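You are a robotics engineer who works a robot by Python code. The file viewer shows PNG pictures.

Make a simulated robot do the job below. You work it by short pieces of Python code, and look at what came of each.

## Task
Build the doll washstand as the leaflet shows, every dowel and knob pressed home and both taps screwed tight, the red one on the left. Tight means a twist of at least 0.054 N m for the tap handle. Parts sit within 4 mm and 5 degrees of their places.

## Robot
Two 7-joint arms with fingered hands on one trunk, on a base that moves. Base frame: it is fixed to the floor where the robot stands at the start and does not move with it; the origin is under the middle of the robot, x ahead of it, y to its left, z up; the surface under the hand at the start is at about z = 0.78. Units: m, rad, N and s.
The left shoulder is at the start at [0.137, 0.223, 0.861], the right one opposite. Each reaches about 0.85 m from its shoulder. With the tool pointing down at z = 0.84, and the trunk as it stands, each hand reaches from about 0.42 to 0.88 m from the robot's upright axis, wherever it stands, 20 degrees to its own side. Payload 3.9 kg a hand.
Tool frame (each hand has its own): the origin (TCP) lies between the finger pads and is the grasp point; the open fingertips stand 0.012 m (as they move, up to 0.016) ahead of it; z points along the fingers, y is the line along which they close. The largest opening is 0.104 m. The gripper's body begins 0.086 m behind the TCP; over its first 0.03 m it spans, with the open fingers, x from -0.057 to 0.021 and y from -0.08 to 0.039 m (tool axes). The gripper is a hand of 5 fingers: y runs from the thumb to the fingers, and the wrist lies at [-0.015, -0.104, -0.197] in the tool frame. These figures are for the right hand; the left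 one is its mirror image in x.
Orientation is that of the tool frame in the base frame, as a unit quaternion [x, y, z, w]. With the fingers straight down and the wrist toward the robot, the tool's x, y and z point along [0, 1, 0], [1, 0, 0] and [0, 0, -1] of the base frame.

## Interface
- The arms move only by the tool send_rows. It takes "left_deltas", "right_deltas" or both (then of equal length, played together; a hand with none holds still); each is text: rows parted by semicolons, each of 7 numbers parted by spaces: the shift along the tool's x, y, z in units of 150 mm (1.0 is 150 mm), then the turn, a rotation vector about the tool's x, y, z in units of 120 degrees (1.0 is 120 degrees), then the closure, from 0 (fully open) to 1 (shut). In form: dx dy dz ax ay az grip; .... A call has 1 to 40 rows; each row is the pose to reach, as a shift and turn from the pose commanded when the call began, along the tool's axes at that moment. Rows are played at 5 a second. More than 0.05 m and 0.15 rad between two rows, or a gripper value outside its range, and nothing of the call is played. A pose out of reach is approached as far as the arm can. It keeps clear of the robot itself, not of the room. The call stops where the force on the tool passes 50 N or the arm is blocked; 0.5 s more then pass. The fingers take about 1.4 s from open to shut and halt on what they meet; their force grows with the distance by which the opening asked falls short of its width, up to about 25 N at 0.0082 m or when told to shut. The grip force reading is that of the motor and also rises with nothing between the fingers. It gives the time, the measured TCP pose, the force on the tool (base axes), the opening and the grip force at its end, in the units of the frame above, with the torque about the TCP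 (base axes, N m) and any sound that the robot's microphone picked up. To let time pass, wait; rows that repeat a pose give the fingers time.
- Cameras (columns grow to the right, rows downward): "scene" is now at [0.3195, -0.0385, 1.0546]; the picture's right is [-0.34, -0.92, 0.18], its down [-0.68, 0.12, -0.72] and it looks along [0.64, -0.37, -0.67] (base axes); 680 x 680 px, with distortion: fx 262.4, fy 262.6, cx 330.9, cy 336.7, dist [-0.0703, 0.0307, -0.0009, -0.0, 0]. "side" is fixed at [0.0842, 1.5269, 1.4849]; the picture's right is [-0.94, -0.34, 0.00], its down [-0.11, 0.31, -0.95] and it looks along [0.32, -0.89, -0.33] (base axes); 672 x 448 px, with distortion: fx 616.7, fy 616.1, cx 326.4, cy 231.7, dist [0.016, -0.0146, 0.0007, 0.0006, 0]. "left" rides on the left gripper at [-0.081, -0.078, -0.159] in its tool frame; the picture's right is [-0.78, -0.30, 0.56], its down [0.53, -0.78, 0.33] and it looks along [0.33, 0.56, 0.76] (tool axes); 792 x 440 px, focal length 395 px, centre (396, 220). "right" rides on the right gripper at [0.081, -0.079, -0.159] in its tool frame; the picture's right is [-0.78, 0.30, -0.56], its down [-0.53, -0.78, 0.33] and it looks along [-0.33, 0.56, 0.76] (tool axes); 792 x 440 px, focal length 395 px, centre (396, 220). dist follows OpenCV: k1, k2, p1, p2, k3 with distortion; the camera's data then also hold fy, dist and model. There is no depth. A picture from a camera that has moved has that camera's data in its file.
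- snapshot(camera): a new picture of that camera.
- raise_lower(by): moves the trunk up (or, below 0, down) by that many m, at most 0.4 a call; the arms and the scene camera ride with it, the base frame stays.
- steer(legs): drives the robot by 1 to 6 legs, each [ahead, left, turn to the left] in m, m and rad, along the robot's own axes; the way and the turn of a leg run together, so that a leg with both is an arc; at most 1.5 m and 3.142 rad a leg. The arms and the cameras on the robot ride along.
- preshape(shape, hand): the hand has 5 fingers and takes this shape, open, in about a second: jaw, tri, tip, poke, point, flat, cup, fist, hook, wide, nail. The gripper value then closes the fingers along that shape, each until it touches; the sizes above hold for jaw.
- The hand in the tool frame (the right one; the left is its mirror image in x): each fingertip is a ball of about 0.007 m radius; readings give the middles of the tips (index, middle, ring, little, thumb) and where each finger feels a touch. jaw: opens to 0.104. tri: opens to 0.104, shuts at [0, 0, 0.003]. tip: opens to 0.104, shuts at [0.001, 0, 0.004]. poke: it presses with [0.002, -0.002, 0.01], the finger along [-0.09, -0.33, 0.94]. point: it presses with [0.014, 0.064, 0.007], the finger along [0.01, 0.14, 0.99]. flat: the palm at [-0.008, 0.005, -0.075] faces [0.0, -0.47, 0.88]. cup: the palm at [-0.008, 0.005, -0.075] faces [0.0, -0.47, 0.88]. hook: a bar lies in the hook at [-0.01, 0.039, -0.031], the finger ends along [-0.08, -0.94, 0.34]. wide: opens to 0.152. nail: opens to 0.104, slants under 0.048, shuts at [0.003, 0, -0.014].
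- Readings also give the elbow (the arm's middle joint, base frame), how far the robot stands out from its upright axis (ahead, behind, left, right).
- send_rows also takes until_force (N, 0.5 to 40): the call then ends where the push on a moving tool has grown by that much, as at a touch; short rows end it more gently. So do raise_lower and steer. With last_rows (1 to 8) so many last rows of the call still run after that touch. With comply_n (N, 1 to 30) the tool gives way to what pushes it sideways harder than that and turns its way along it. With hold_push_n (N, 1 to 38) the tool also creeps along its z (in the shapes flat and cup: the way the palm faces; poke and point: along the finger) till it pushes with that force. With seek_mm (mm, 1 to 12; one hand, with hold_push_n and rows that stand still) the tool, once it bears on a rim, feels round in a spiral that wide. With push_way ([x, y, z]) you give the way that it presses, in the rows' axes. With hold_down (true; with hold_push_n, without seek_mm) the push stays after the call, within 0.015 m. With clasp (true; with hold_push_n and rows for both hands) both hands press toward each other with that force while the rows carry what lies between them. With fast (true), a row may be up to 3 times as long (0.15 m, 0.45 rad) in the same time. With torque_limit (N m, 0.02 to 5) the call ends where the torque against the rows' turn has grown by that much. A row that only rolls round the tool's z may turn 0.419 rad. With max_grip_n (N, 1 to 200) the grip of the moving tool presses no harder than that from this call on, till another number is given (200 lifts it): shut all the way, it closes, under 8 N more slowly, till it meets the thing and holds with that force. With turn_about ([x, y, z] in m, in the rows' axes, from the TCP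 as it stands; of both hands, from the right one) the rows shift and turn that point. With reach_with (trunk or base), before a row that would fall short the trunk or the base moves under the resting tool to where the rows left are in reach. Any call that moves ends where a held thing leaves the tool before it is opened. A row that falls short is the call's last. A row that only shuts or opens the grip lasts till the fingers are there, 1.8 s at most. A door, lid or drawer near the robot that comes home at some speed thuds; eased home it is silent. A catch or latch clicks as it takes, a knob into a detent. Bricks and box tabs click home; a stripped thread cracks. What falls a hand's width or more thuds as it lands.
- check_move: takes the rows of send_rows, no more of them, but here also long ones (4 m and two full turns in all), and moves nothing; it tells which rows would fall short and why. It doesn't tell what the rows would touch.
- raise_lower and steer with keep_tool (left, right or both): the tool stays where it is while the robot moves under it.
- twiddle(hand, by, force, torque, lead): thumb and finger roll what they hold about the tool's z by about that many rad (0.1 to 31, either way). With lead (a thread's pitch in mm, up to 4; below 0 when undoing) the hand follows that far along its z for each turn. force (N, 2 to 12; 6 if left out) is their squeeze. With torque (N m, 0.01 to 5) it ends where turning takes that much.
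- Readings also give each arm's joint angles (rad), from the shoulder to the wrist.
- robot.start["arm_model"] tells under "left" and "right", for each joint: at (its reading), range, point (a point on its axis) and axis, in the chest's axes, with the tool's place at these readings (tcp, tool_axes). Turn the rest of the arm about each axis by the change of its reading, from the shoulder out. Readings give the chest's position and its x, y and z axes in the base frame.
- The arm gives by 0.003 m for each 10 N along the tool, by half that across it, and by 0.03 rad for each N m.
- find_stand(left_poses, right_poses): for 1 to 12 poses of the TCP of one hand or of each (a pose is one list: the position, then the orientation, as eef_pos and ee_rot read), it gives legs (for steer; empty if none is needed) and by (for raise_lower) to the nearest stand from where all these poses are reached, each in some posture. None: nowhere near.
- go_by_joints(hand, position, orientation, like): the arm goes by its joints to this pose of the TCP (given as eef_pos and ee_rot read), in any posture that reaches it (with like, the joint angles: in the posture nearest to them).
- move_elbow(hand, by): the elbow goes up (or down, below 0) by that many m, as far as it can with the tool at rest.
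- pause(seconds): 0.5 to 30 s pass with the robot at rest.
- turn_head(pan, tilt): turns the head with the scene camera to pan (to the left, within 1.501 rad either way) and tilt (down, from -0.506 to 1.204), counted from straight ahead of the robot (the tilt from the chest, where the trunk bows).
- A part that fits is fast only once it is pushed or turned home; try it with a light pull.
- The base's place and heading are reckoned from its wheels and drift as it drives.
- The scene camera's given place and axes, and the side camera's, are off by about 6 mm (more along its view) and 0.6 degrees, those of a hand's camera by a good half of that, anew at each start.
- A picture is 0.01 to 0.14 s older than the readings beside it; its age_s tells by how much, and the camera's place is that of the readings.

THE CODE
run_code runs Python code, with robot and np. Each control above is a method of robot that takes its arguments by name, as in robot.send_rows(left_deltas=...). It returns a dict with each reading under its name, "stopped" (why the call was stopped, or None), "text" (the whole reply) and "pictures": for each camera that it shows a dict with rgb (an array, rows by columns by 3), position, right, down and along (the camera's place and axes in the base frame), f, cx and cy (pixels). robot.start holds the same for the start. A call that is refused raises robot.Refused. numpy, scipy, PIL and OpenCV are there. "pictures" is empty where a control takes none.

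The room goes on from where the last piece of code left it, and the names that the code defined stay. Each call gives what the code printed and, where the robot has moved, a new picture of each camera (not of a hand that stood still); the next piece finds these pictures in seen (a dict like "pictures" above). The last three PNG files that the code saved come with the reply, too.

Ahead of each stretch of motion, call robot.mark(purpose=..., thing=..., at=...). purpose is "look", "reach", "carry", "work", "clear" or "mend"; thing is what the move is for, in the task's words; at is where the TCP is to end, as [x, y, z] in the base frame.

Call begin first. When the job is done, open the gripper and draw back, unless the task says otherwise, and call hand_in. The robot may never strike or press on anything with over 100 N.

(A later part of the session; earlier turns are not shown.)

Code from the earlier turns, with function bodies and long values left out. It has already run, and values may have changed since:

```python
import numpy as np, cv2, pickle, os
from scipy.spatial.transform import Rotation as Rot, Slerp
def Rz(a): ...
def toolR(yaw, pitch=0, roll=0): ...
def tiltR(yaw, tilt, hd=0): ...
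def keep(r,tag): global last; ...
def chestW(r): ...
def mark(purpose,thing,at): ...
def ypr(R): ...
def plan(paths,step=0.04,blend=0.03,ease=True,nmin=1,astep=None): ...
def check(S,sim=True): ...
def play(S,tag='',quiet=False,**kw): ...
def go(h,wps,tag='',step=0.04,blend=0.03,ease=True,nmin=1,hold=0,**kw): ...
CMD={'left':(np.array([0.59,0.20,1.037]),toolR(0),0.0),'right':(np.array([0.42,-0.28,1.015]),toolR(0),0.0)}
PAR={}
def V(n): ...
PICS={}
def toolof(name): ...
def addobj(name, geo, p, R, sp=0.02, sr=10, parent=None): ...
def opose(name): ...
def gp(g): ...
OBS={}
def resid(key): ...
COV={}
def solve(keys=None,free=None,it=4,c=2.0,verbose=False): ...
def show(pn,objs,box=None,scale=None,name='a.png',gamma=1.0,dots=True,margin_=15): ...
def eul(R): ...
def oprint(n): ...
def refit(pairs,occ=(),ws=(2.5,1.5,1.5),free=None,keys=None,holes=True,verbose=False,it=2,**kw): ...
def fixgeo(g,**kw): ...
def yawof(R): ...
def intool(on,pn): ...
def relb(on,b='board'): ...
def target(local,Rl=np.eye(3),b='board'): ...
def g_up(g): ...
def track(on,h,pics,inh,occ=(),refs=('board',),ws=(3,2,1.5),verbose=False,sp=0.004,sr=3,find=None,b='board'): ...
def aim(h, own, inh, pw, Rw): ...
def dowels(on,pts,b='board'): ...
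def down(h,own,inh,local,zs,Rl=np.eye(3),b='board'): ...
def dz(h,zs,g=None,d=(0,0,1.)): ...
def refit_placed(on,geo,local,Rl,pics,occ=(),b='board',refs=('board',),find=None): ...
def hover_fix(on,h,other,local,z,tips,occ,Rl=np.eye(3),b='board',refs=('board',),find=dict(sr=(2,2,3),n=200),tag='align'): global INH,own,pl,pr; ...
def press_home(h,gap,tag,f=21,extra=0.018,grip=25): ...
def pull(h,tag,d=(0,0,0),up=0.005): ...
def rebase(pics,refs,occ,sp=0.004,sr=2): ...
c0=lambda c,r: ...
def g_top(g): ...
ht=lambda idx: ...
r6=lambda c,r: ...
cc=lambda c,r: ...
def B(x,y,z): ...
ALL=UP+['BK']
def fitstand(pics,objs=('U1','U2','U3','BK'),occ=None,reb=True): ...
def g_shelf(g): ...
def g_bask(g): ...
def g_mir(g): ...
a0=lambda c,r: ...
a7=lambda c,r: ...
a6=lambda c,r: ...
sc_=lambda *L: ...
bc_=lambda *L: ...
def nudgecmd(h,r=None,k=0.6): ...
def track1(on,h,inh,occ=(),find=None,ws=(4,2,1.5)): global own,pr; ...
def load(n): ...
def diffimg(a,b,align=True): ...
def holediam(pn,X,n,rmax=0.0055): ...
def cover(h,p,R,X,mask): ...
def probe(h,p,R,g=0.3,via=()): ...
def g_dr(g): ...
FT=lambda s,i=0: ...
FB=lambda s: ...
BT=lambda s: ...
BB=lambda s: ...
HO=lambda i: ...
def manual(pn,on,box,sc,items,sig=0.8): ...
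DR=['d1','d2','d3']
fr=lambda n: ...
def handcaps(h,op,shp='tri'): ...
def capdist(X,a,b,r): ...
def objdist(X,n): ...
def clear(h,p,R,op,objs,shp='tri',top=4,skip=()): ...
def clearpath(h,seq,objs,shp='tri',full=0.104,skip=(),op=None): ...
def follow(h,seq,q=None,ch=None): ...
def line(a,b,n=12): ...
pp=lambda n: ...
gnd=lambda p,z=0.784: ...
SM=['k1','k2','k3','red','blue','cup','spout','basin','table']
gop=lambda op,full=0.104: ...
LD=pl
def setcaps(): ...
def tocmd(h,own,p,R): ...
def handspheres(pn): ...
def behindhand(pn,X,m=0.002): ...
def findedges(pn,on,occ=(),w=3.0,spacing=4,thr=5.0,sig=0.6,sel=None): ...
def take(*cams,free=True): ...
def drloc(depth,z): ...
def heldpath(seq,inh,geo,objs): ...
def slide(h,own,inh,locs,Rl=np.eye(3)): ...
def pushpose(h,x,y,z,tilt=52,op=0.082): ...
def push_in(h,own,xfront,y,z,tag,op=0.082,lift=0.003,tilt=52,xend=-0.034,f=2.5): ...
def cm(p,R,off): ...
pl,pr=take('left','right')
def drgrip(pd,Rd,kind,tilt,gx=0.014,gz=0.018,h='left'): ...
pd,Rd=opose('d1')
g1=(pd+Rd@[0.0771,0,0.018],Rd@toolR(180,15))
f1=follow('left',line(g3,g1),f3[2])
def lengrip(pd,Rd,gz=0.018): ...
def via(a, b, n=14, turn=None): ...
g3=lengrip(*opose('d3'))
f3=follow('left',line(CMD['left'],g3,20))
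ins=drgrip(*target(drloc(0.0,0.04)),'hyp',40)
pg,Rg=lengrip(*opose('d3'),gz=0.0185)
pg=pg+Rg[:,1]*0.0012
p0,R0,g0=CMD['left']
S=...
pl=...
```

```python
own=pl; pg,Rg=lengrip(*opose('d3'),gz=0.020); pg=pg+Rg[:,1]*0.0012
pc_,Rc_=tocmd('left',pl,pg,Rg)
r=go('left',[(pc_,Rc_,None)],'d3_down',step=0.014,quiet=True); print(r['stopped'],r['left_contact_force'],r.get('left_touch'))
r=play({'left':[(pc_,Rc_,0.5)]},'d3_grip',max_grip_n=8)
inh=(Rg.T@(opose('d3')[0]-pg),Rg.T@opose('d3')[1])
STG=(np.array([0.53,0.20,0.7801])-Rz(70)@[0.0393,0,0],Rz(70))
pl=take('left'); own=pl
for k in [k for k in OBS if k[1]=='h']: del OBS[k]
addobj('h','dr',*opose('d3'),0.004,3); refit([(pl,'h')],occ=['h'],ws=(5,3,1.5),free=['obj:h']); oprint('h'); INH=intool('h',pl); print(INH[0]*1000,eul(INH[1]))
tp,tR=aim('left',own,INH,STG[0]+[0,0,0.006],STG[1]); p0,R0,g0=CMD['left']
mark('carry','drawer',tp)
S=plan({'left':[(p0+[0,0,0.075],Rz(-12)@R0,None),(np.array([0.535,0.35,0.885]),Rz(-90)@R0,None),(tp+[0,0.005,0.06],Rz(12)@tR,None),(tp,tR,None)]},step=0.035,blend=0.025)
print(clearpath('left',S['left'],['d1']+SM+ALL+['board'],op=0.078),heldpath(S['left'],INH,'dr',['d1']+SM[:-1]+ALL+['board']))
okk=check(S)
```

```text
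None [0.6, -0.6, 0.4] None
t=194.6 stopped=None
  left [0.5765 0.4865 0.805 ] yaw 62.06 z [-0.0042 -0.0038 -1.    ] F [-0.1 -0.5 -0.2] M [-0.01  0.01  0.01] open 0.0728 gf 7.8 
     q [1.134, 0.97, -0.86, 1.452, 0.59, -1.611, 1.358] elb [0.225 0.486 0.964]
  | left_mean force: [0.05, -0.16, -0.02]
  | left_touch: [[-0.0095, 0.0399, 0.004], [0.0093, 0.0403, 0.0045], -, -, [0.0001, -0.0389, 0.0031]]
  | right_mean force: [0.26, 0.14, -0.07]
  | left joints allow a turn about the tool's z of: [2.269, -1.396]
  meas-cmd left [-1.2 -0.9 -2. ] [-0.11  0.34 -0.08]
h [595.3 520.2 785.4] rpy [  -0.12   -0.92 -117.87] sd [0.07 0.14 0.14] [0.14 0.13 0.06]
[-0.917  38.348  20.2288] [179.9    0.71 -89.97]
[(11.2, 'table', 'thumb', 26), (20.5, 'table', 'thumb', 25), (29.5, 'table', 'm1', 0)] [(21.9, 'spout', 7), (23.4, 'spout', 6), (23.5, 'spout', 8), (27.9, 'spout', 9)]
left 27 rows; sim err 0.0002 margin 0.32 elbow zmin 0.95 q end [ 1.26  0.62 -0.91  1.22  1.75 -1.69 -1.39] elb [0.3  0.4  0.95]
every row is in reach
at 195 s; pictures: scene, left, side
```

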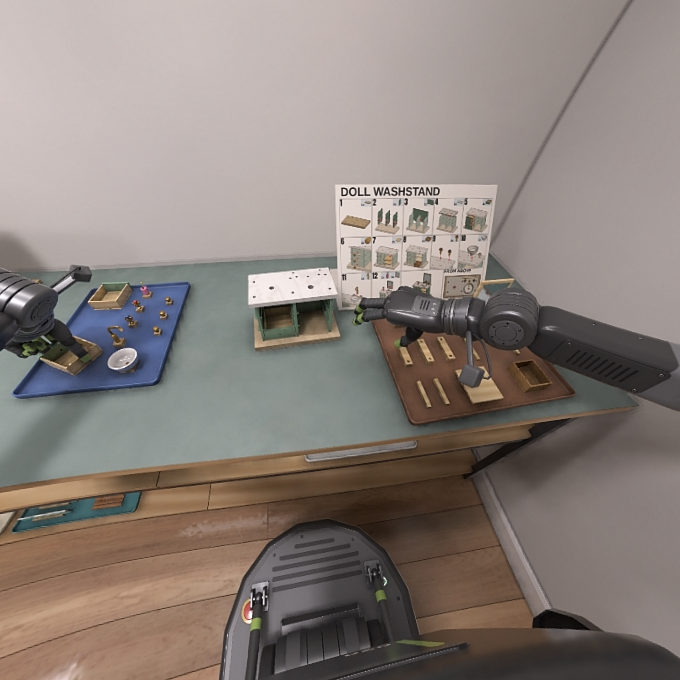

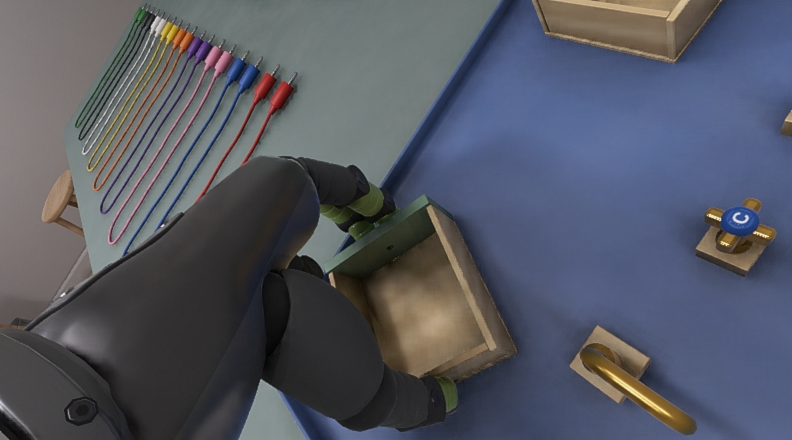

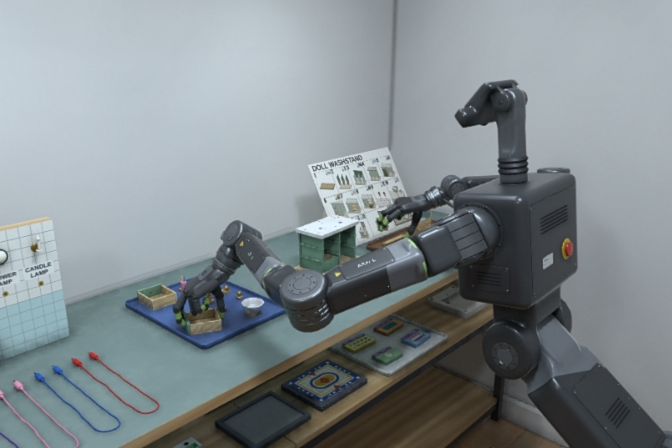

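```python
r=play(S,'d3_carry')
if r['stopped'] is None:
    r=play(dz('left',[-0.003,-0.006,-0.008]),'d3_set',until_force=2)
    INH=track1('h','left',INH); print(INH[0]*1000,eul(INH[1]))
    pc=take('scene'); show(pc,['h'],name='a.png')
```

```text
t=200.5 stopped=None
  left [0.5315 0.1978 0.8062] yaw -109.76 z [-0.0078 -0.0161 -0.9998] F [ 0.2 -0.1  0.4] M [-0.03 -0.01 -0.02] open 0.0726 gf 7.8 
     q [1.237, 0.621, -0.873, 1.239, 1.73, -1.696, -1.375] elb [0.305 0.398 0.946]
  | left_touch: [[-0.0081, 0.0398, 0.0039], [0.0089, 0.0401, 0.0041], -, -, [0.0001, -0.0387, 0.0033]]
  | left joints allow a turn about the tool's z of: [1.745, -4.014]
  meas-cmd left [-0.2 -1.9 -0.9] [-0.19 -0.09  0.22]
t=201.7 stopped=stopped in row 3 (left hand): the force on the tool changed by as much as was asked; the commanded pose now lies on the row's line, as far along as the tool got
  left [0.5322 0.1974 0.8022] yaw -109.76 z [-0.0098 -0.0161 -0.9998] F [-0.3 -0.   0.7] M [ 0.05 -0.    0.01] open 0.0727 gf 8.0 
     q [1.232, 0.618, -0.873, 1.234, 1.724, -1.695, -1.382] elb [0.303 0.401 0.945]
  | left_touch: [[-0.0072, 0.0403, 0.0042], [0.0097, 0.0404, 0.0044], -, -, [0.0, -0.0392, 0.0037]]
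  | left joints allow a turn about the tool's z of: [1.745, -4.014]
  | stopped in row 3 (left hand): the force on the tool changed by as much as was asked; the commanded pose now lies on the row's line, as far along as the tool got
  meas-cmd left [0. 0. 0.] [0. 0. 0.]
271 med 0.18 h [518.6 161.7 782. ] rpy [-0.26  0.09 70.43] sd [0.07 0.13 0.13] [0.14 0.11 0.06]
[-0.5692 37.987  20.466 ] [179.51   0.94 -90.18]
a.png box (159, 324, 241, 392) scale 12.000
at 202 s; pictures: scene, left, side, a.png
```

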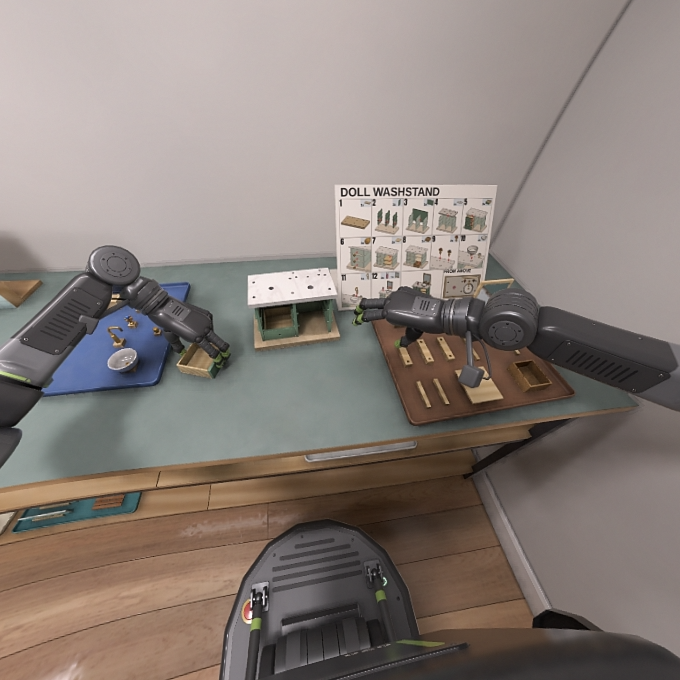

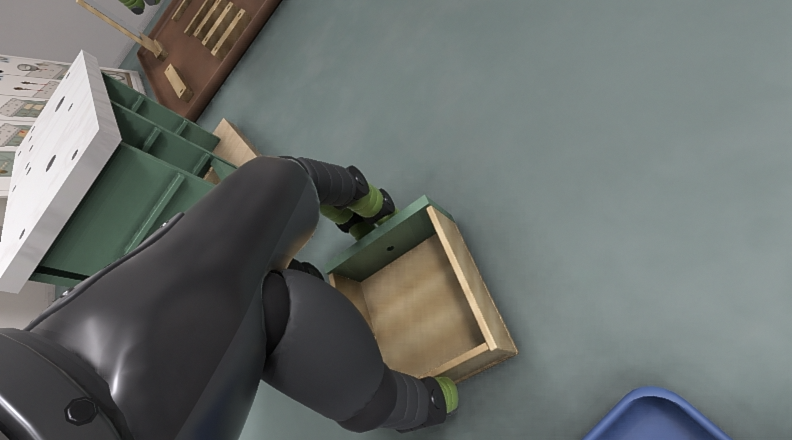

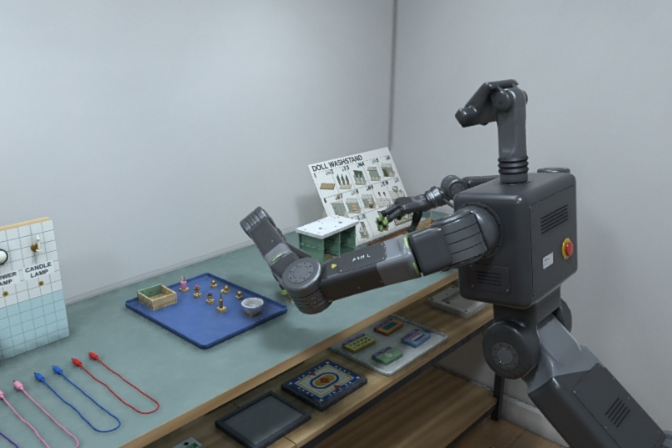

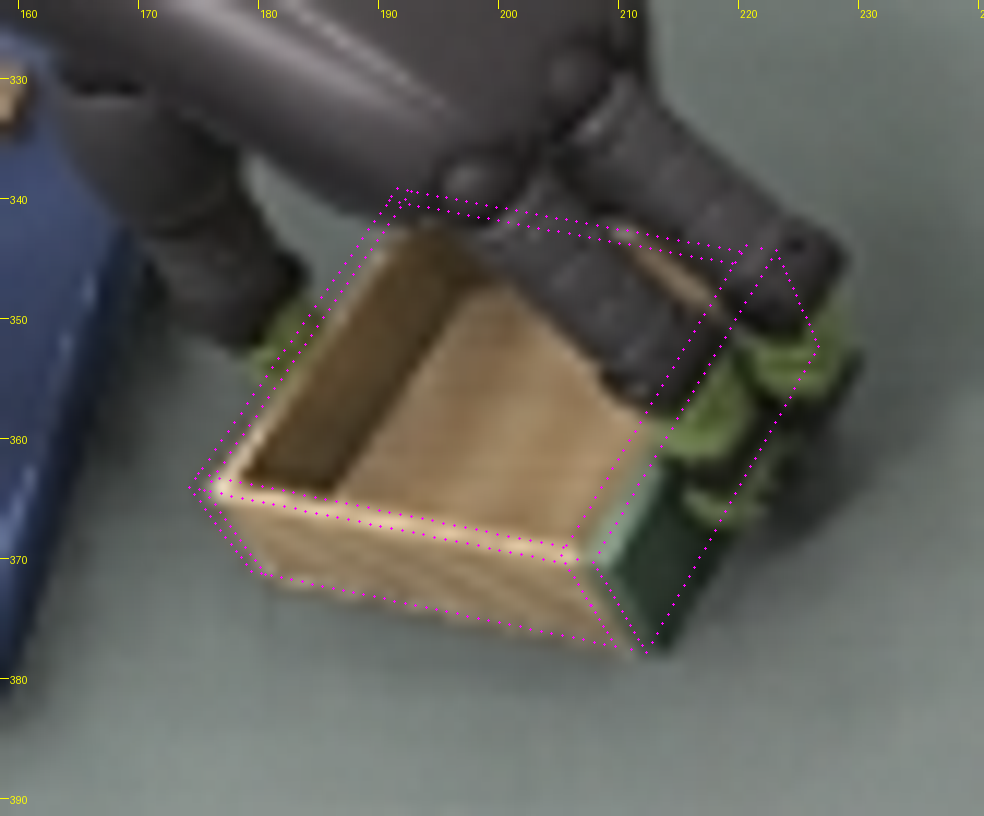

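```python
p_,R_=opose('h'); addobj('ds','dr',[p_[0],p_[1],0.7805],Rz(yawof(R_)),[0.003,0.003,0.0004],[0.05,0.05,2])
pg,Rg=drgrip(*opose('ds'),'hyp',40,gx=0.014,gz=0.0195); pg=pg+Rg[:,1]*0.001
p0,R0,g0=CMD['left']; g=gop(0.090)
mark('reach','drawer',pg)
r=play({'left':[(p0,R0,g)]},'d3_open',quiet=True); print(r['left_opening'],r.get('left_touch'))
S=plan({'left':[(p0+[0,0,0.034],R0,g),(pg+[0,0,0.04],Rg,gop(0.085)),(pg+[0,0,0.022],Rg,None)]},step=0.04,blend=0.012)
print(clearpath('left',S['left'],['ds']+SM+ALL+['board']))
if check(S):
    r=play(S,'d3_hover2'); pl=take('left'); own=pl
    refit([(pl,'ds')],occ=['ds'],ws=(6,3,1.5),free=['obj:ds','pic:'+pl]); oprint('ds'); print(V('pic:'+pl)*1000,intool('ds',pl)[0]*1000)
    show(pl,['ds'],name='a.png',gamma=0.8)
```

```text
0.0881 None
[(8.6, 'ds', 'thumb', 0), (9.7, 'ds', 'i1', 14), (11.3, 'ds', 'i1', 8)]
left 15 rows; sim err 0.0000 margin 0.17 elbow zmin 0.91 q end [ 1.13  0.56 -1.16  2.03  0.21 -1.82  0.47] elb [0.29 0.38 0.91]
every row is in reach
t=207.3 stopped=None
  left [0.5228 0.1759 0.8216] yaw -19.48 z [ 0.2158  0.6069 -0.7649] F [-0.3  0.4 -0.5] M [ 0.04 -0.02  0.03] open 0.0831 gf 0.1 
     q [1.11, 0.562, -1.134, 2.051, 0.19, -1.827, 0.454] elb [0.291 0.379 0.906]
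  | left joints allow a turn about the tool's z of: [3.84, -1.745]
  meas-cmd left [-1.4  1.4 -0.4] [ 0.07 -0.11  0.09]
ds [517.8 159.6 780.3] rpy [-0.    0.01 69.78] sd [0.78 0.79 0.36] [0.05 0.05 0.15]
[ 0.0583  0.1497  0.9359  0.5841 -0.0251  0.0414] [-40.3261   0.097   21.3205]
a.png box (368, 199, 536, 415) scale 4.630
at 207 s; pictures: scene, left, side, a.png
```

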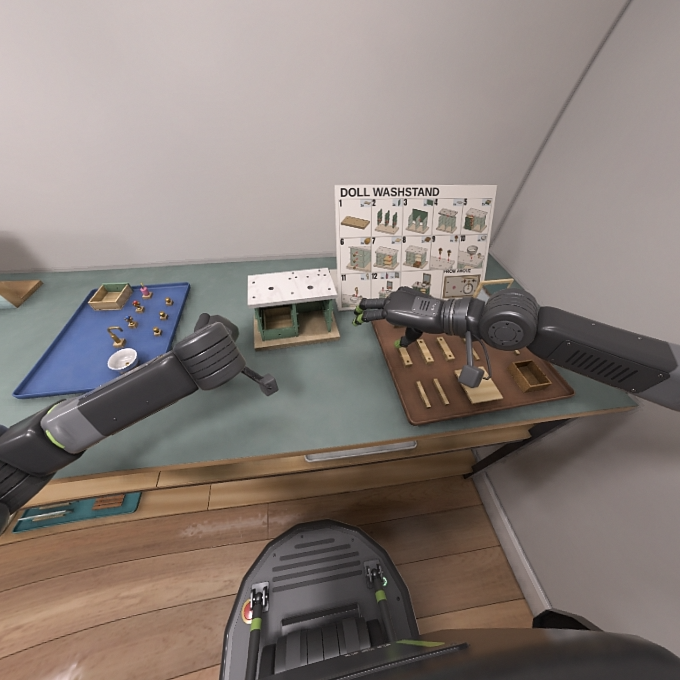

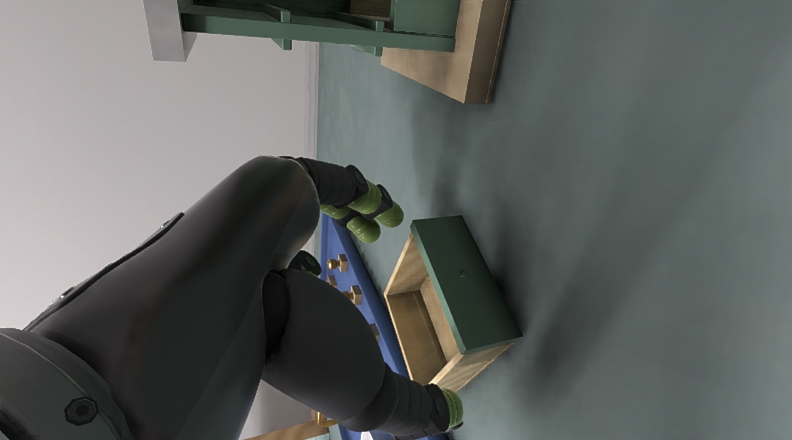

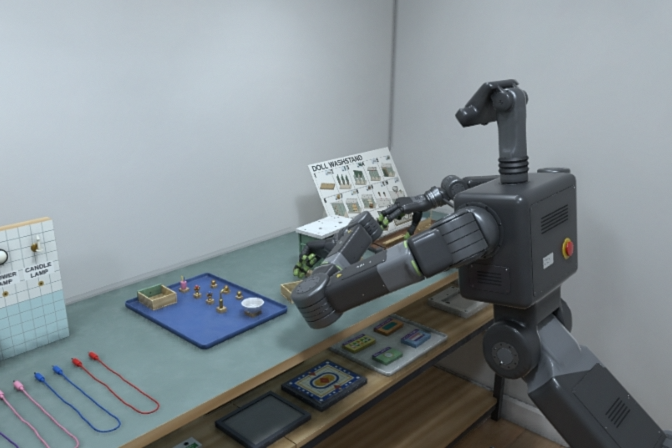

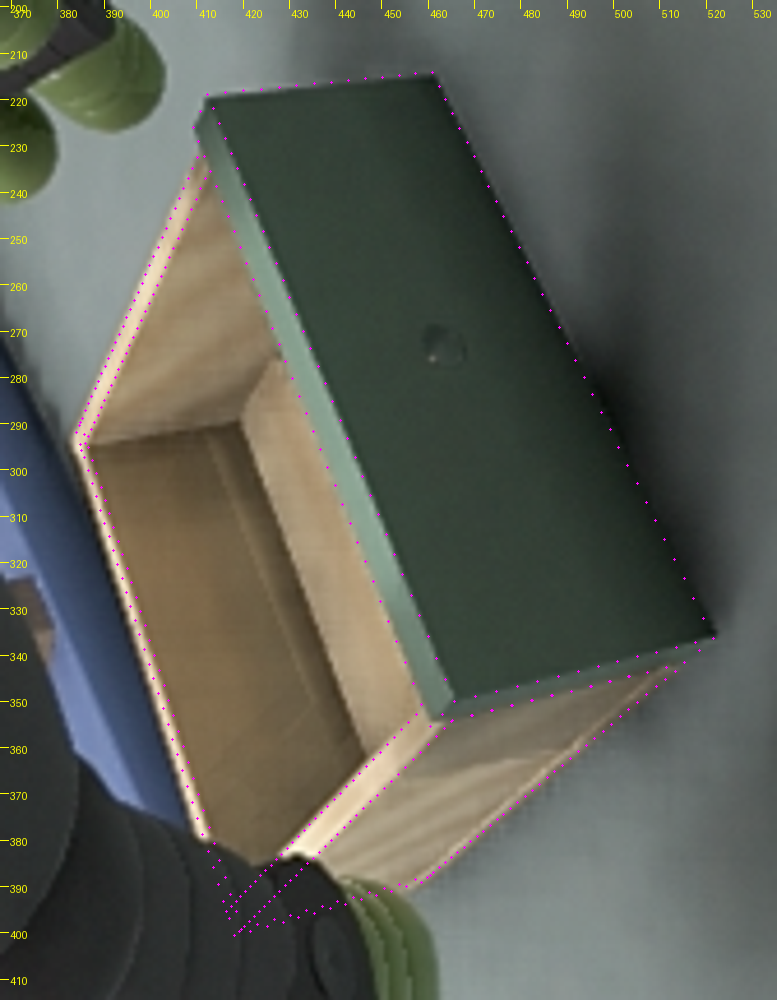

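```python
def hyp_take_carry(src,lev,tag,gx=0.0105):
    global pl,pr,own,INH
    pg,Rg=drgrip(*opose(src),'hyp',40,gx=gx,gz=0.018); pg=pg+Rg[:,1]*0.001
    pc_,Rc_=tocmd('left',own,pg,Rg)
    r=go('left',[(pc_,Rc_,None)],tag+'_down',step=0.012,quiet=True); print(r['stopped'],r['left_contact_force'],r.get('left_touch'))
    r=play({'left':[(pc_,Rc_,0.55)]},tag+'_grip',max_grip_n=8,quiet=True); print(r['left_opening'],r['left_grasp_force'],r.get('left_touch'))
    pl=take('left'); own=pl
    for k in [k for k in OBS if k[1]=='h']: del OBS[k]
    addobj('h','dr',*opose(src),0.003,[1,1,2]); refit([(pl,'h')],occ=['h'],ws=(5,3,1.5),free=['obj:h']); oprint('h'); INH=intool('h',pl); print(INH[0]*1000,eul(INH[1]))
    tp,tR=aim('left',own,INH,*target(drloc(-0.010,lev+0.004))); p0,R0,g0=CMD['left']
    mark('carry','drawer',aim('left',own,INH,*target(drloc(0.047,lev+0.001)))[0])
    S=plan({'left':[(p0+[-0.006,-0.002,0.025],None,None),(np.array([0.475,0.09,tp[2]+0.003]),Rz(20)@tR,None),(tp+[-0.012,0.005,0.0],tR,None),(tp,tR,None)]},step=0.03,blend=0.02)
    print(clearpath('left',S['left'],SM+ALL+['board'],op=0.07),heldpath(S['left'],INH,'dr',SM[:-1]+ALL+['board']))
    return S
S=hyp_take_carry('ds',0.038,'d3b')
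if check(S):
    r=play(S,'d3_carry2')
    pl,pr=take('left','right'); own=pl
    INH=track('h','left',[pl,pr],INH,occ=ALL,refs=('board','U3','U2','U1','TOP'),find=dict(sr=(1.5,2,1.5),n=120)); print(INH[0]*1000,eul(INH[1]))
    show(pl,ALL+['h'],name='a.png',gamma=0.7); show(pr,ALL+['h'],name='b.png',gamma=0.7)
```

```text
None [0.1, 0.3, 0.3] None
0.0654 7.4 [[-0.0082, 0.0352, 0.0035], [0.0086, 0.0353, 0.0043], None, None, [-0.0002, -0.035, 0.003]]
h [516.9 157.7 780.6] rpy [-0.47  0.63 69.16] sd [0.33 0.34 0.22] [0.46 0.2  0.67]
[-19.8656  -1.4169   5.3356] [178.97 -40.59   0.82]
[(13.4, 'table', 'i1', 0), (25.9, 'table', 'i1', 1), (30.2, 'table', 'i1', 2)] [(9.2, 'U3', 13), (15.9, 'U3', 9), (16.1, 'U3', 12), (20.4, 'U3', 8)]
left 14 rows; sim err 0.0001 margin 0.19 elbow zmin 0.90 q end [ 1.23  0.63 -1.19  2.14  0.74 -1.08 -0.3 ] elb [0.3  0.4  0.94]
every row is in reach
t=213.1 stopped=None
  left [0.4908 0.0206 0.8538] yaw -86.32 z [ 0.6463  0.0498 -0.7614] F [ 0.2 -0.6 -0.6] M [-0.02  0.01 -0.01] open 0.0654 gf 8.0 
     q [1.234, 0.639, -1.19, 2.155, 0.742, -1.094, -0.29] elb [0.299 0.402 0.939]
  | left_touch: [[-0.0078, 0.0355, 0.0037], [0.0081, 0.0349, 0.0038], -, -, [0.0002, -0.0351, 0.0032]]
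  | left joints allow a turn about the tool's z of: [3.84, -2.269]
  meas-cmd left [-1.   1.   1.2] [ 0.07  0.15 -0.01]
L120 118 med 0.28 >1: 12; R121 51 med 0.32 >1: 3; 
h in board [-128.82   37.98   41.51] rpy [-1.34  0.99 -2.75] sd [0.21 0.18 0.19] [0.17 0.18 0.22]
[-19.326   -0.4026   6.2707] [175.31 -41.09   4.35]
a.png box (231, 192, 493, 440) scale 4.032
b.png box (234, 7, 513, 285) scale 3.597
at 213 s; pictures: scene, left, side, a.png, b.png
```

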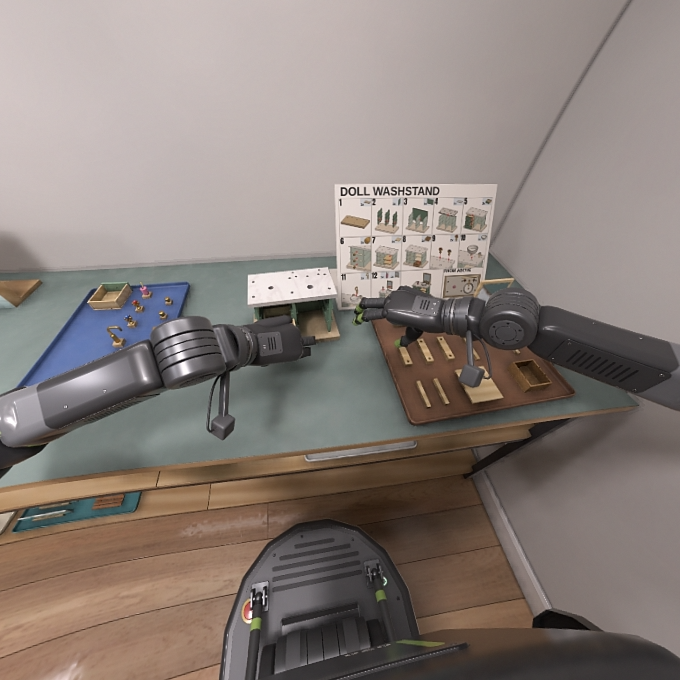

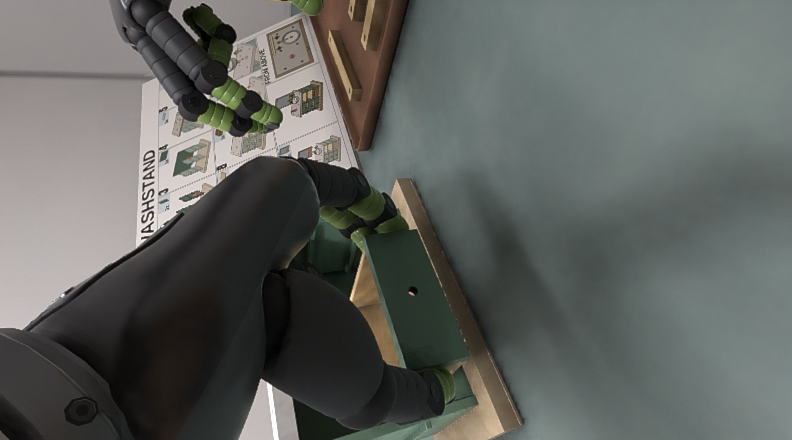

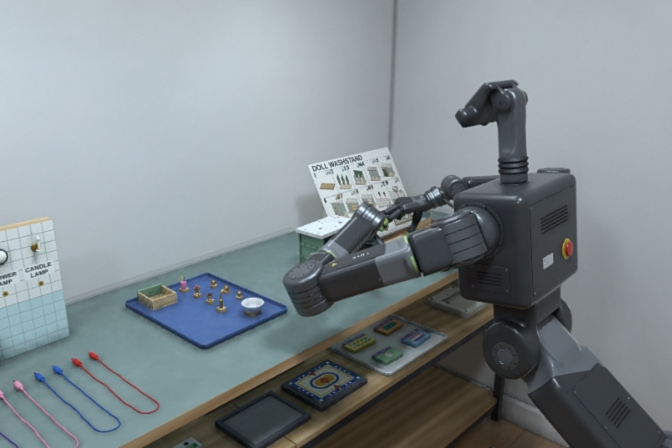

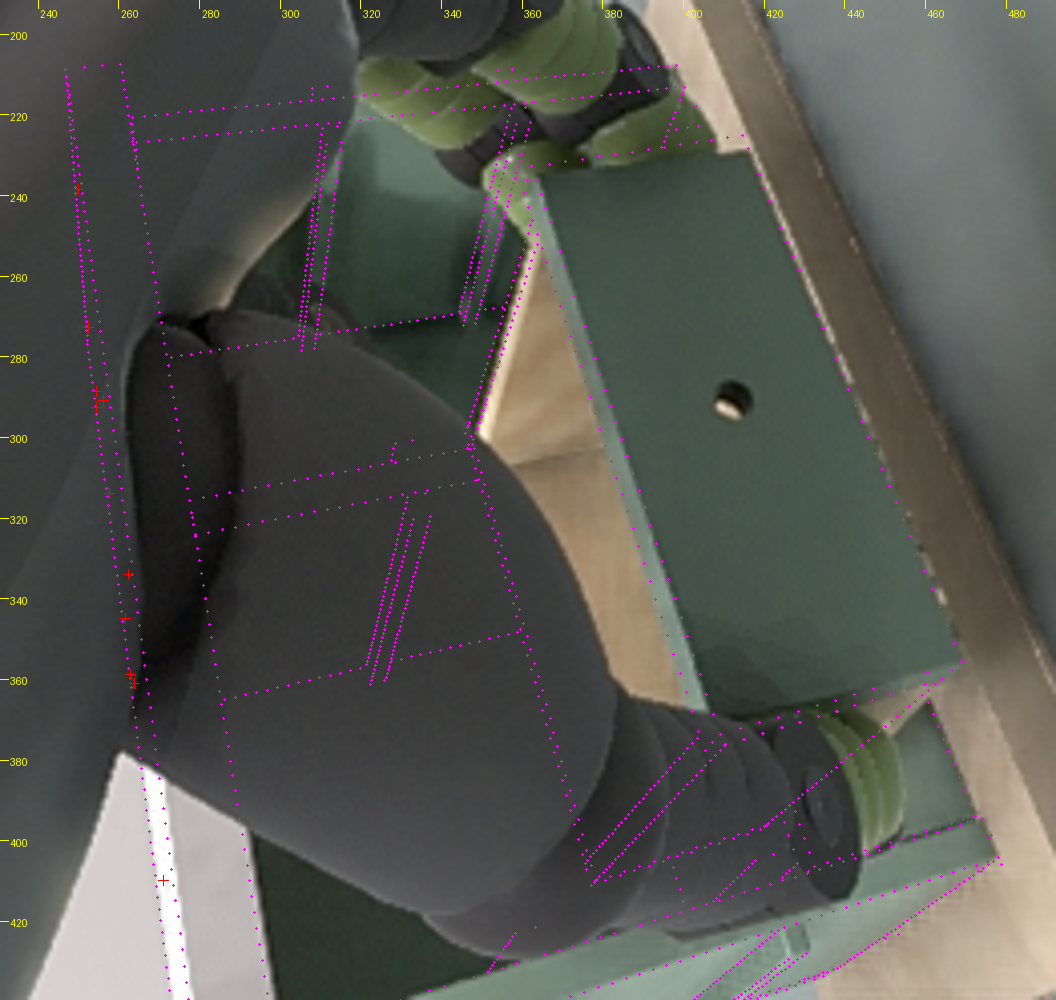

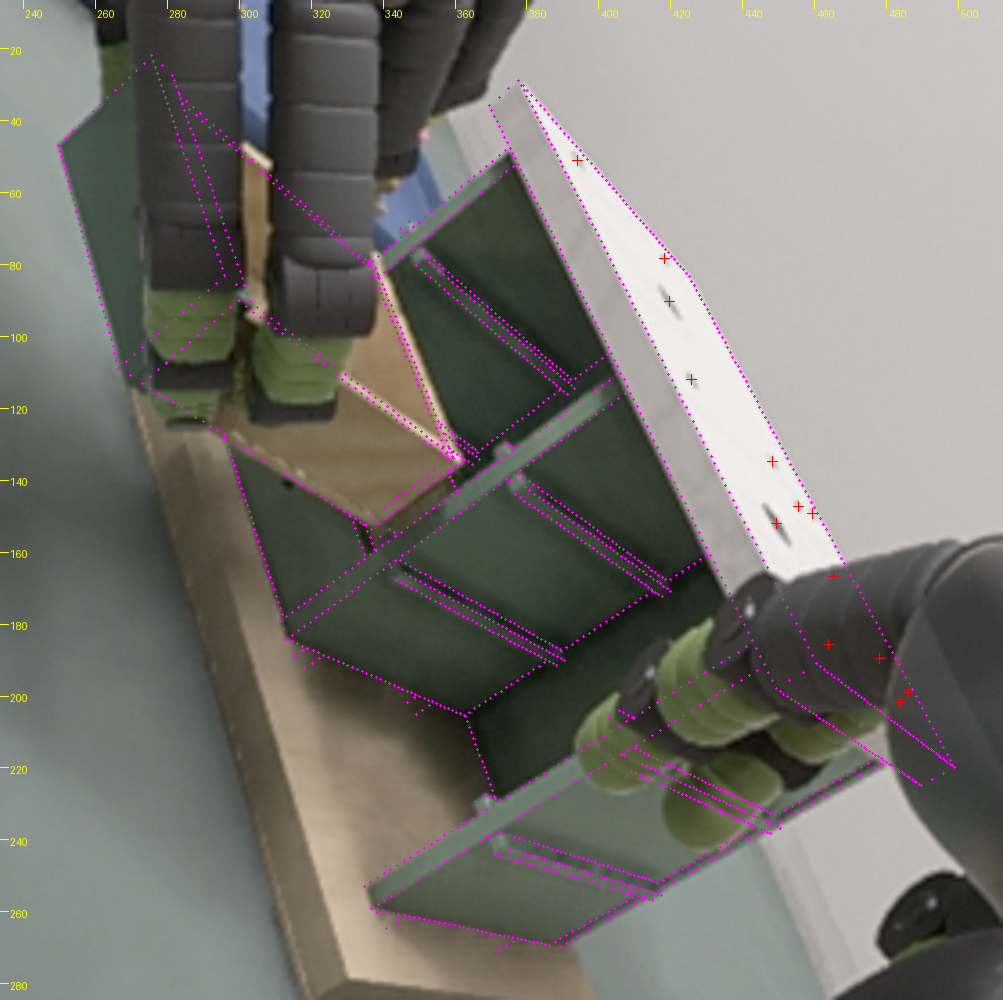

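```python
for k in [k for k in OBS if k[1]=='h']: del OBS[k]
tp,tR=toolof(pl); I0=(np.array([-0.01987,-0.0014,0.00534]),Rot.from_euler('xyz',[178.97,-40.59,0.82],degrees=True).as_matrix())
addobj('h','dr',tp+tR@I0[0],tR@I0[1],0.003,3)
manual(pl,'h',(231,192),4.032,[(FT(-1),(540,179)),(FB(-1),(750,152)),(FB(1),(962,660)),(FT(1),(708,712)),(HO(0),(733,400))],sig=0.5)
manual(pr,'h',(234,7),3.597,[(FB(1),(57,146)),(BT(-1),(467,461)),(BT(1),(379,252))],sig=0.6)
solve([(pl,'h','p'),(pr,'h','p')],free=['obj:h'],verbose=True); relb('h')
refit([(p,o) for p in (pl,pr) for o in ['h','board','U1','U2','U3','TOP','D1']],occ=ALL+['h'],ws=(2,1.5,1.5),free=['obj:h','pic:'+pl,'pic:'+pr]); relb('h')
INH=intool('h',pl); print(INH[0]*1000,eul(INH[1]),V('pic:'+pl)*1000,V('pic:'+pr)*1000)
show(pl,['h','U3','U2','D1'],box=(330,200,500,440),name='a.png',gamma=0.7); show(pr,ALL+['h'],box=(240,20,400,190),name='b.png',gamma=0.7)
```

```text
('L120', 'h', 'p') 10 med 0.44 px, >1px: 4
('R121', 'h', 'p') 6 med 0.48 px, >1px: 1
h in board [-126.34   37.61   40.26] rpy [ 0.67 -0.59  1.02] sd [0.33 0.15 0.18] [0.26 0.38 0.36]
h in board [-127.4    37.74   40.7 ] rpy [-0.3   0.77 -0.46] sd [0.2  0.17 0.18] [0.15 0.16 0.19]
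[-18.7103  -0.365    7.4482] [178.2  -41.11   1.38] [-1.4072 -0.4239 -0.4974 -0.1854  1.702  -0.6785] [-1.644  -1.766   0.2675  0.5318  5.5657 -2.4193]
a.png box (330, 200, 500, 440) scale 4.167
b.png box (240, 20, 400, 190) scale 5.882
at 213 s; pictures: a.png, b.png
```

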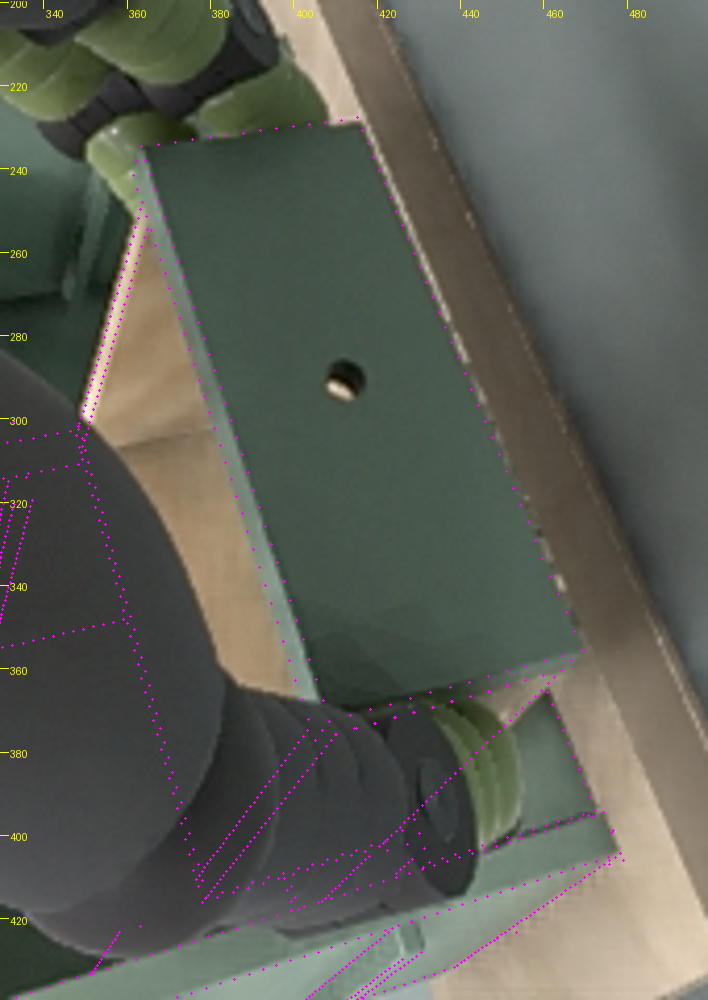

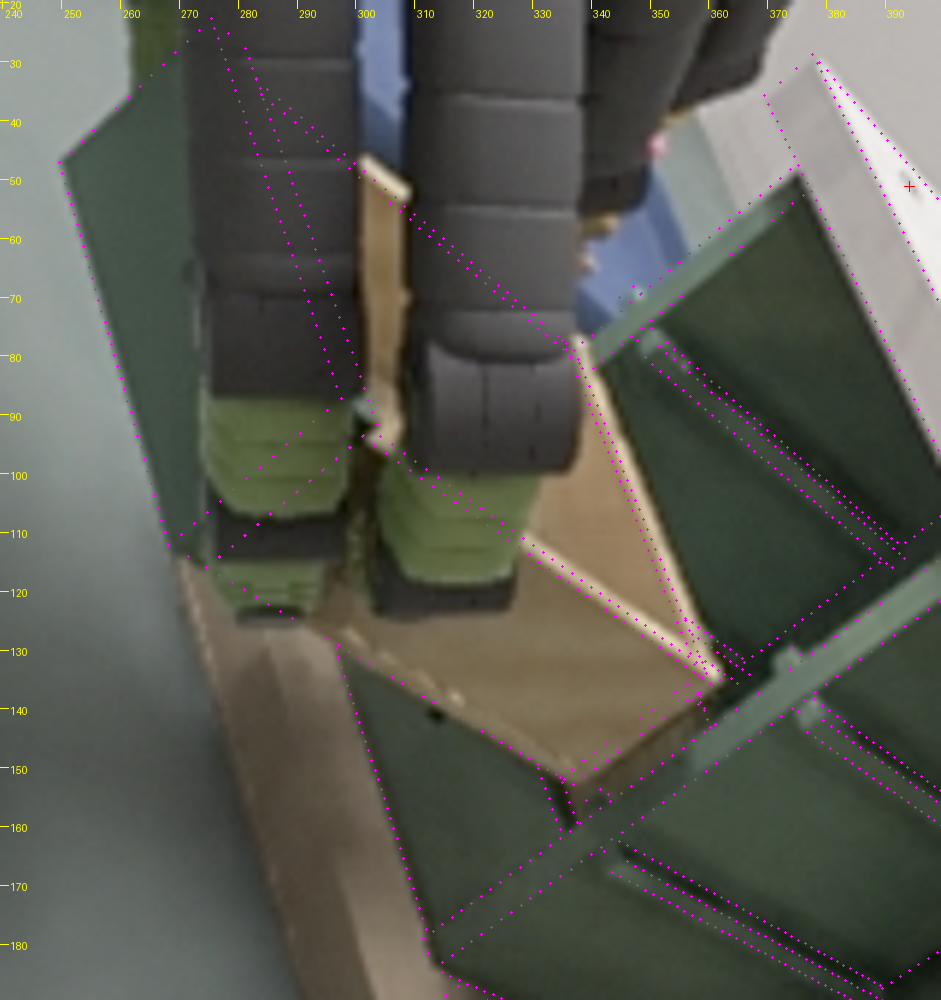

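```python
print([(n,np.round(toolof(n)[0],3)) for n in list(PICS)[-16:]])
PAR['geo:dr']['s'][:]=np.array([1,1.5,1,0.4,1,1,0.4,0.01,1])/1000
addobj('hA','dr',*target([-0.13215,0.03823,0.00429],Rot.from_euler('xyz',[-0.6,1.41,-0.35],degrees=True).as_matrix()),0.003,2)
addobj('hB','dr',np.array([0.5186,0.1617,0.782]),Rot.from_euler('xyz',[-0.26,0.09,70.43],degrees=True).as_matrix(),0.003,2)
ST=['board','U1','U2','U3','TOP']
prs=[('L108','hA'),('R109','hA'),(pl,'h'),(pr,'h'),('L116','hB'),('L118','ds'),('L114','d3'),(LD,'d2'),(LD,'d1')]+[(p,o) for p in ('L108','R109',pl,pr) for o in ST]
occ={p:ST+['BK'] for p,_ in prs}; occ[pl]=occ[pr]=ALL+['h']; occ['L108']=occ['R109']=ST+['BK','hA']; occ[LD]=DR
fr2=lambda n:n=='geo:dr' or n.startswith('pic:') or n in ('obj:h','obj:hA','obj:hB','obj:ds','obj:d3','obj:d2','obj:d1')
for w in (2.5,2,1.5):
    for p,o in prs: findedges(p,o,occ[p],w=w,spacing=3)
    solve([(p,o,'e') for p,o in prs]+[(pl,'h','p'),(pr,'h','p')],free=fr2,it=3,verbose=False)
print(gp('dr'),np.round(COV['geo:dr']*1000,2)); relb('h'); relb('hA')
for p,o in prs[:9]:
    r_=np.abs(resid((p,o,'e'))*OBS[(p,o,'e')]['sig']); print(p,o,len(r_),'%.2f'%np.median(r_),(r_>1).sum())
show(pl,['h','U3','U2','D1'],box=(330,200,500,440),name='a.png',gamma=0.7); show(pr,ALL+['h'],box=(240,20,400,190),name='b.png',gamma=0.7)
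```

```text
[('C106', array([ 0.155, -0.014,  1.267])), ('L107', array([0.672, 0.453, 0.802])), ('L108', array([0.492, 0.019, 0.815])), ('R109', array([ 0.489, -0.176,  0.88 ])), ('L110', array([0.548, 0.023, 0.813])), ('R111', array([ 0.489, -0.177,  0.88 ])), ('L112', array([0.548, 0.074, 0.813])), ('R113', array([ 0.489, -0.176,  0.88 ])), ('L114', array([0.575, 0.488, 0.834])), ('L115', array([0.577, 0.487, 0.806])), ('L116', array([0.532, 0.198, 0.802])), ('C117', array([ 0.155, -0.015,  1.267])), ('L118', array([0.523, 0.176, 0.823])), ('L119', array([0.522, 0.168, 0.797])), ('L120', array([0.49 , 0.02 , 0.852])), ('R121', array([ 0.489, -0.177,  0.88 ]))]
{'w': 70.35, 'L': 79.53, 'H': 27.22, 't': 2.94, 'wf': 70.36, 'Hf': 29.52, 'tf': 6.05, 'zf': -0.01, 'hz': 14.86} [0.09 0.11 0.06 0.03 0.1  0.06 0.05 0.01 0.25]
h in board [-127.08   37.76   40.34] rpy [0.31 0.35 0.4 ] sd [0.18 0.16 0.16] [0.13 0.14 0.18]
hA in board [-131.5    38.08    3.6 ] rpy [-0.29  0.98  0.18] sd [0.2  0.23 0.2 ] [0.14 0.15 0.18]
L108 hA 205 0.14 4
R109 hA 68 0.16 2
L120 h 168 0.13 5
R121 h 76 0.12 2
L116 hB 358 0.14 9
L118 ds 285 0.12 7
L114 d3 380 0.15 9
L104 d2 262 0.14 3
L104 d1 252 0.22 20
a.png box (330, 200, 500, 440) scale 4.167
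b.png box (240, 20, 400, 190) scale 5.882
at 213 s; pictures: a.png, b.png
```

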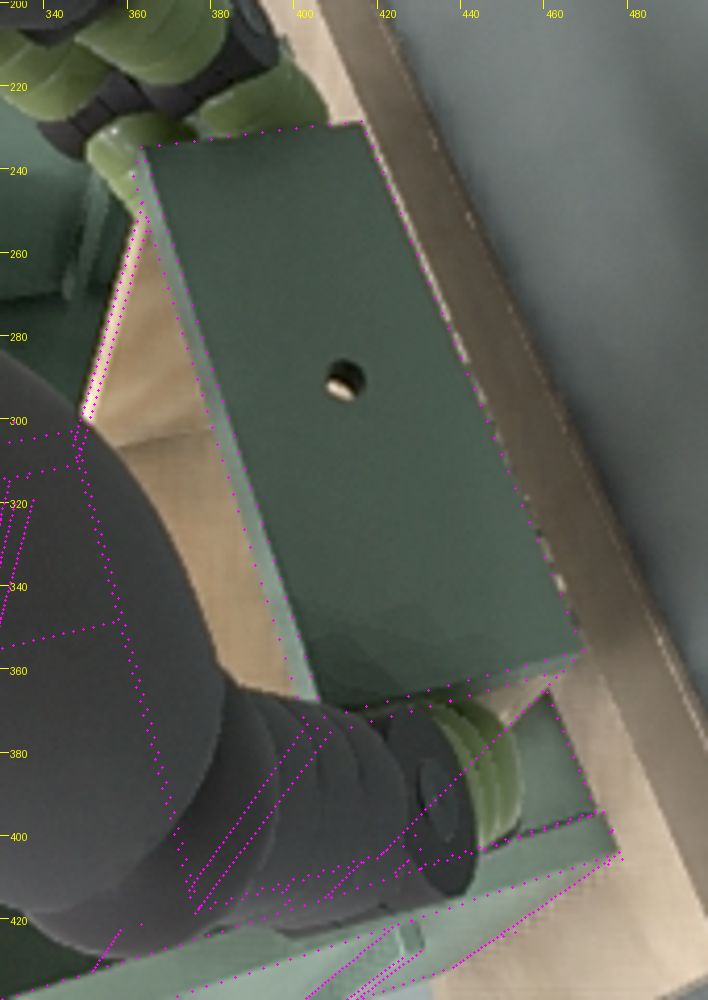

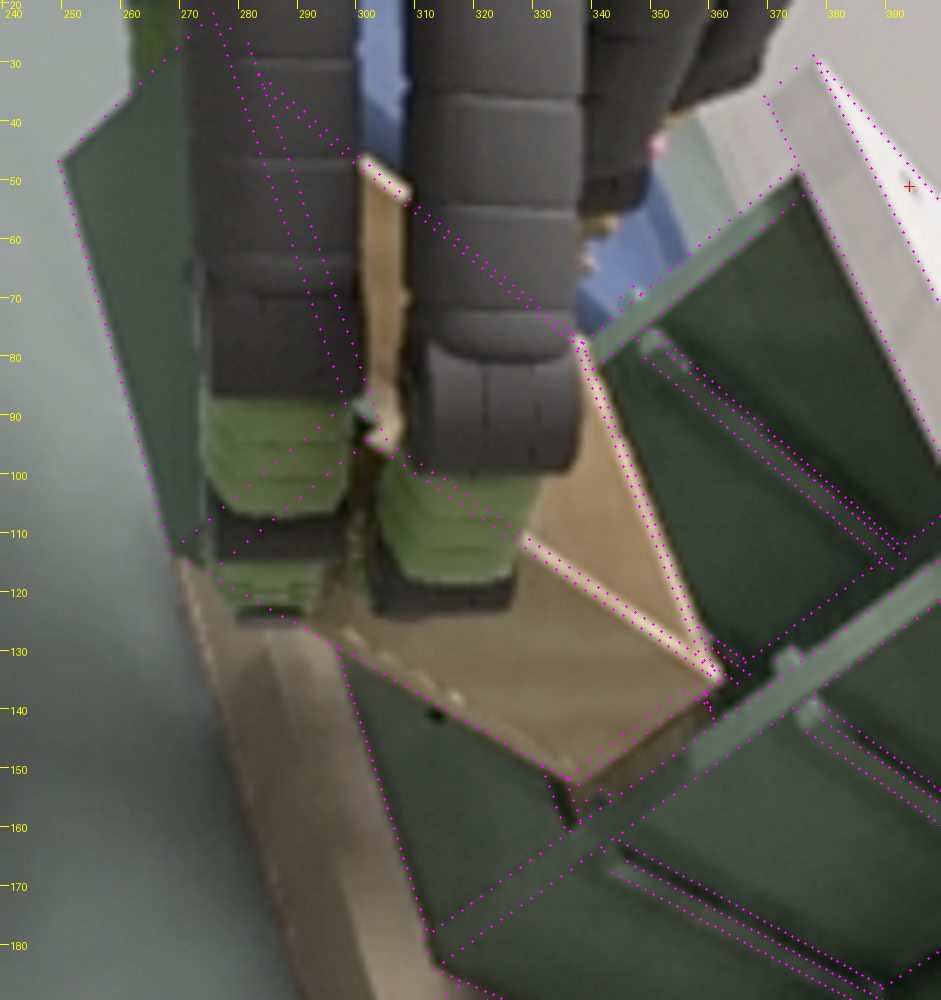

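```python
fixgeo('dr',**gp('dr')); INH=intool('h',pl); own=pl
def drloc(depth,z): return [-0.040-0.0795+depth,0.039,z]
def dr_insert(lev,tag,dmax=0.0485):
    global pl,pr,own,INH
    locs=[drloc(d,lev+z) for d,z in [(-0.005,0.003),(-0.002,0.003),(0.001,0.003),(0.006,0.003),(0.013,0.003),(0.021,0.0026),(0.029,0.002),(0.037,0.0012),(0.044,0.0005),(dmax,0.0)]]
    S=slide('left',own,INH,locs); print(clearpath('left',S['left'],ALL+['board'],op=0.067))
    r=play(S,tag,until_force=3)
    pl,pr=take('left','right'); own=pl
    INH=track('h','left',[pl,pr],INH,occ=ALL,refs=('board','U3','U2','U1','TOP'),sp=0.002,sr=1.5); print(INH[0]*1000,eul(INH[1]))
    show(pr,ALL+['h'],name='b.png',gamma=0.7)
dr_insert(0.0377,'d3_in')
```

```text
[(3.2, 'TOP', 'l3', 9), (7.7, 'TOP', 'l3', 8), (14.7, 'TOP', 'l3', 7)]
t=216.1 stopped=None
  left [0.5458 0.0261 0.8515] yaw -86.73 z [ 0.6512  0.04   -0.7578] F [-0.4  0.   1. ] M [-0.01 -0.02  0.03] open 0.0642 gf 8.0 
     q [1.265, 0.614, -1.183, 1.96, 0.843, -0.976, -0.442] elb [0.306 0.395 0.943]
  | left_touch: [[-0.0079, 0.0345, 0.0042], [0.0083, 0.0346, 0.0046], -, -, [-0.0005, -0.0353, 0.0025]]
  | left joints allow a turn about the tool's z of: [3.665, -2.269]
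  meas-cmd left [-1.9  2.2  1.5] [-0.03  0.17 -0.03]
L122 119 med 0.18 >1: 4; R123 31 med 0.20 >1: 1; 
h in board [-72.03  38.85  37.93] rpy [ 0.37  0.21 -0.22] sd [0.22 0.1  0.13] [0.18 0.25 0.31]
[-18.539   -0.4537   8.3061] [-179.82  -40.89    0.3 ]
b.png box (276, 14, 513, 285) scale 3.690
at 216 s; pictures: scene, left, side, b.png
```

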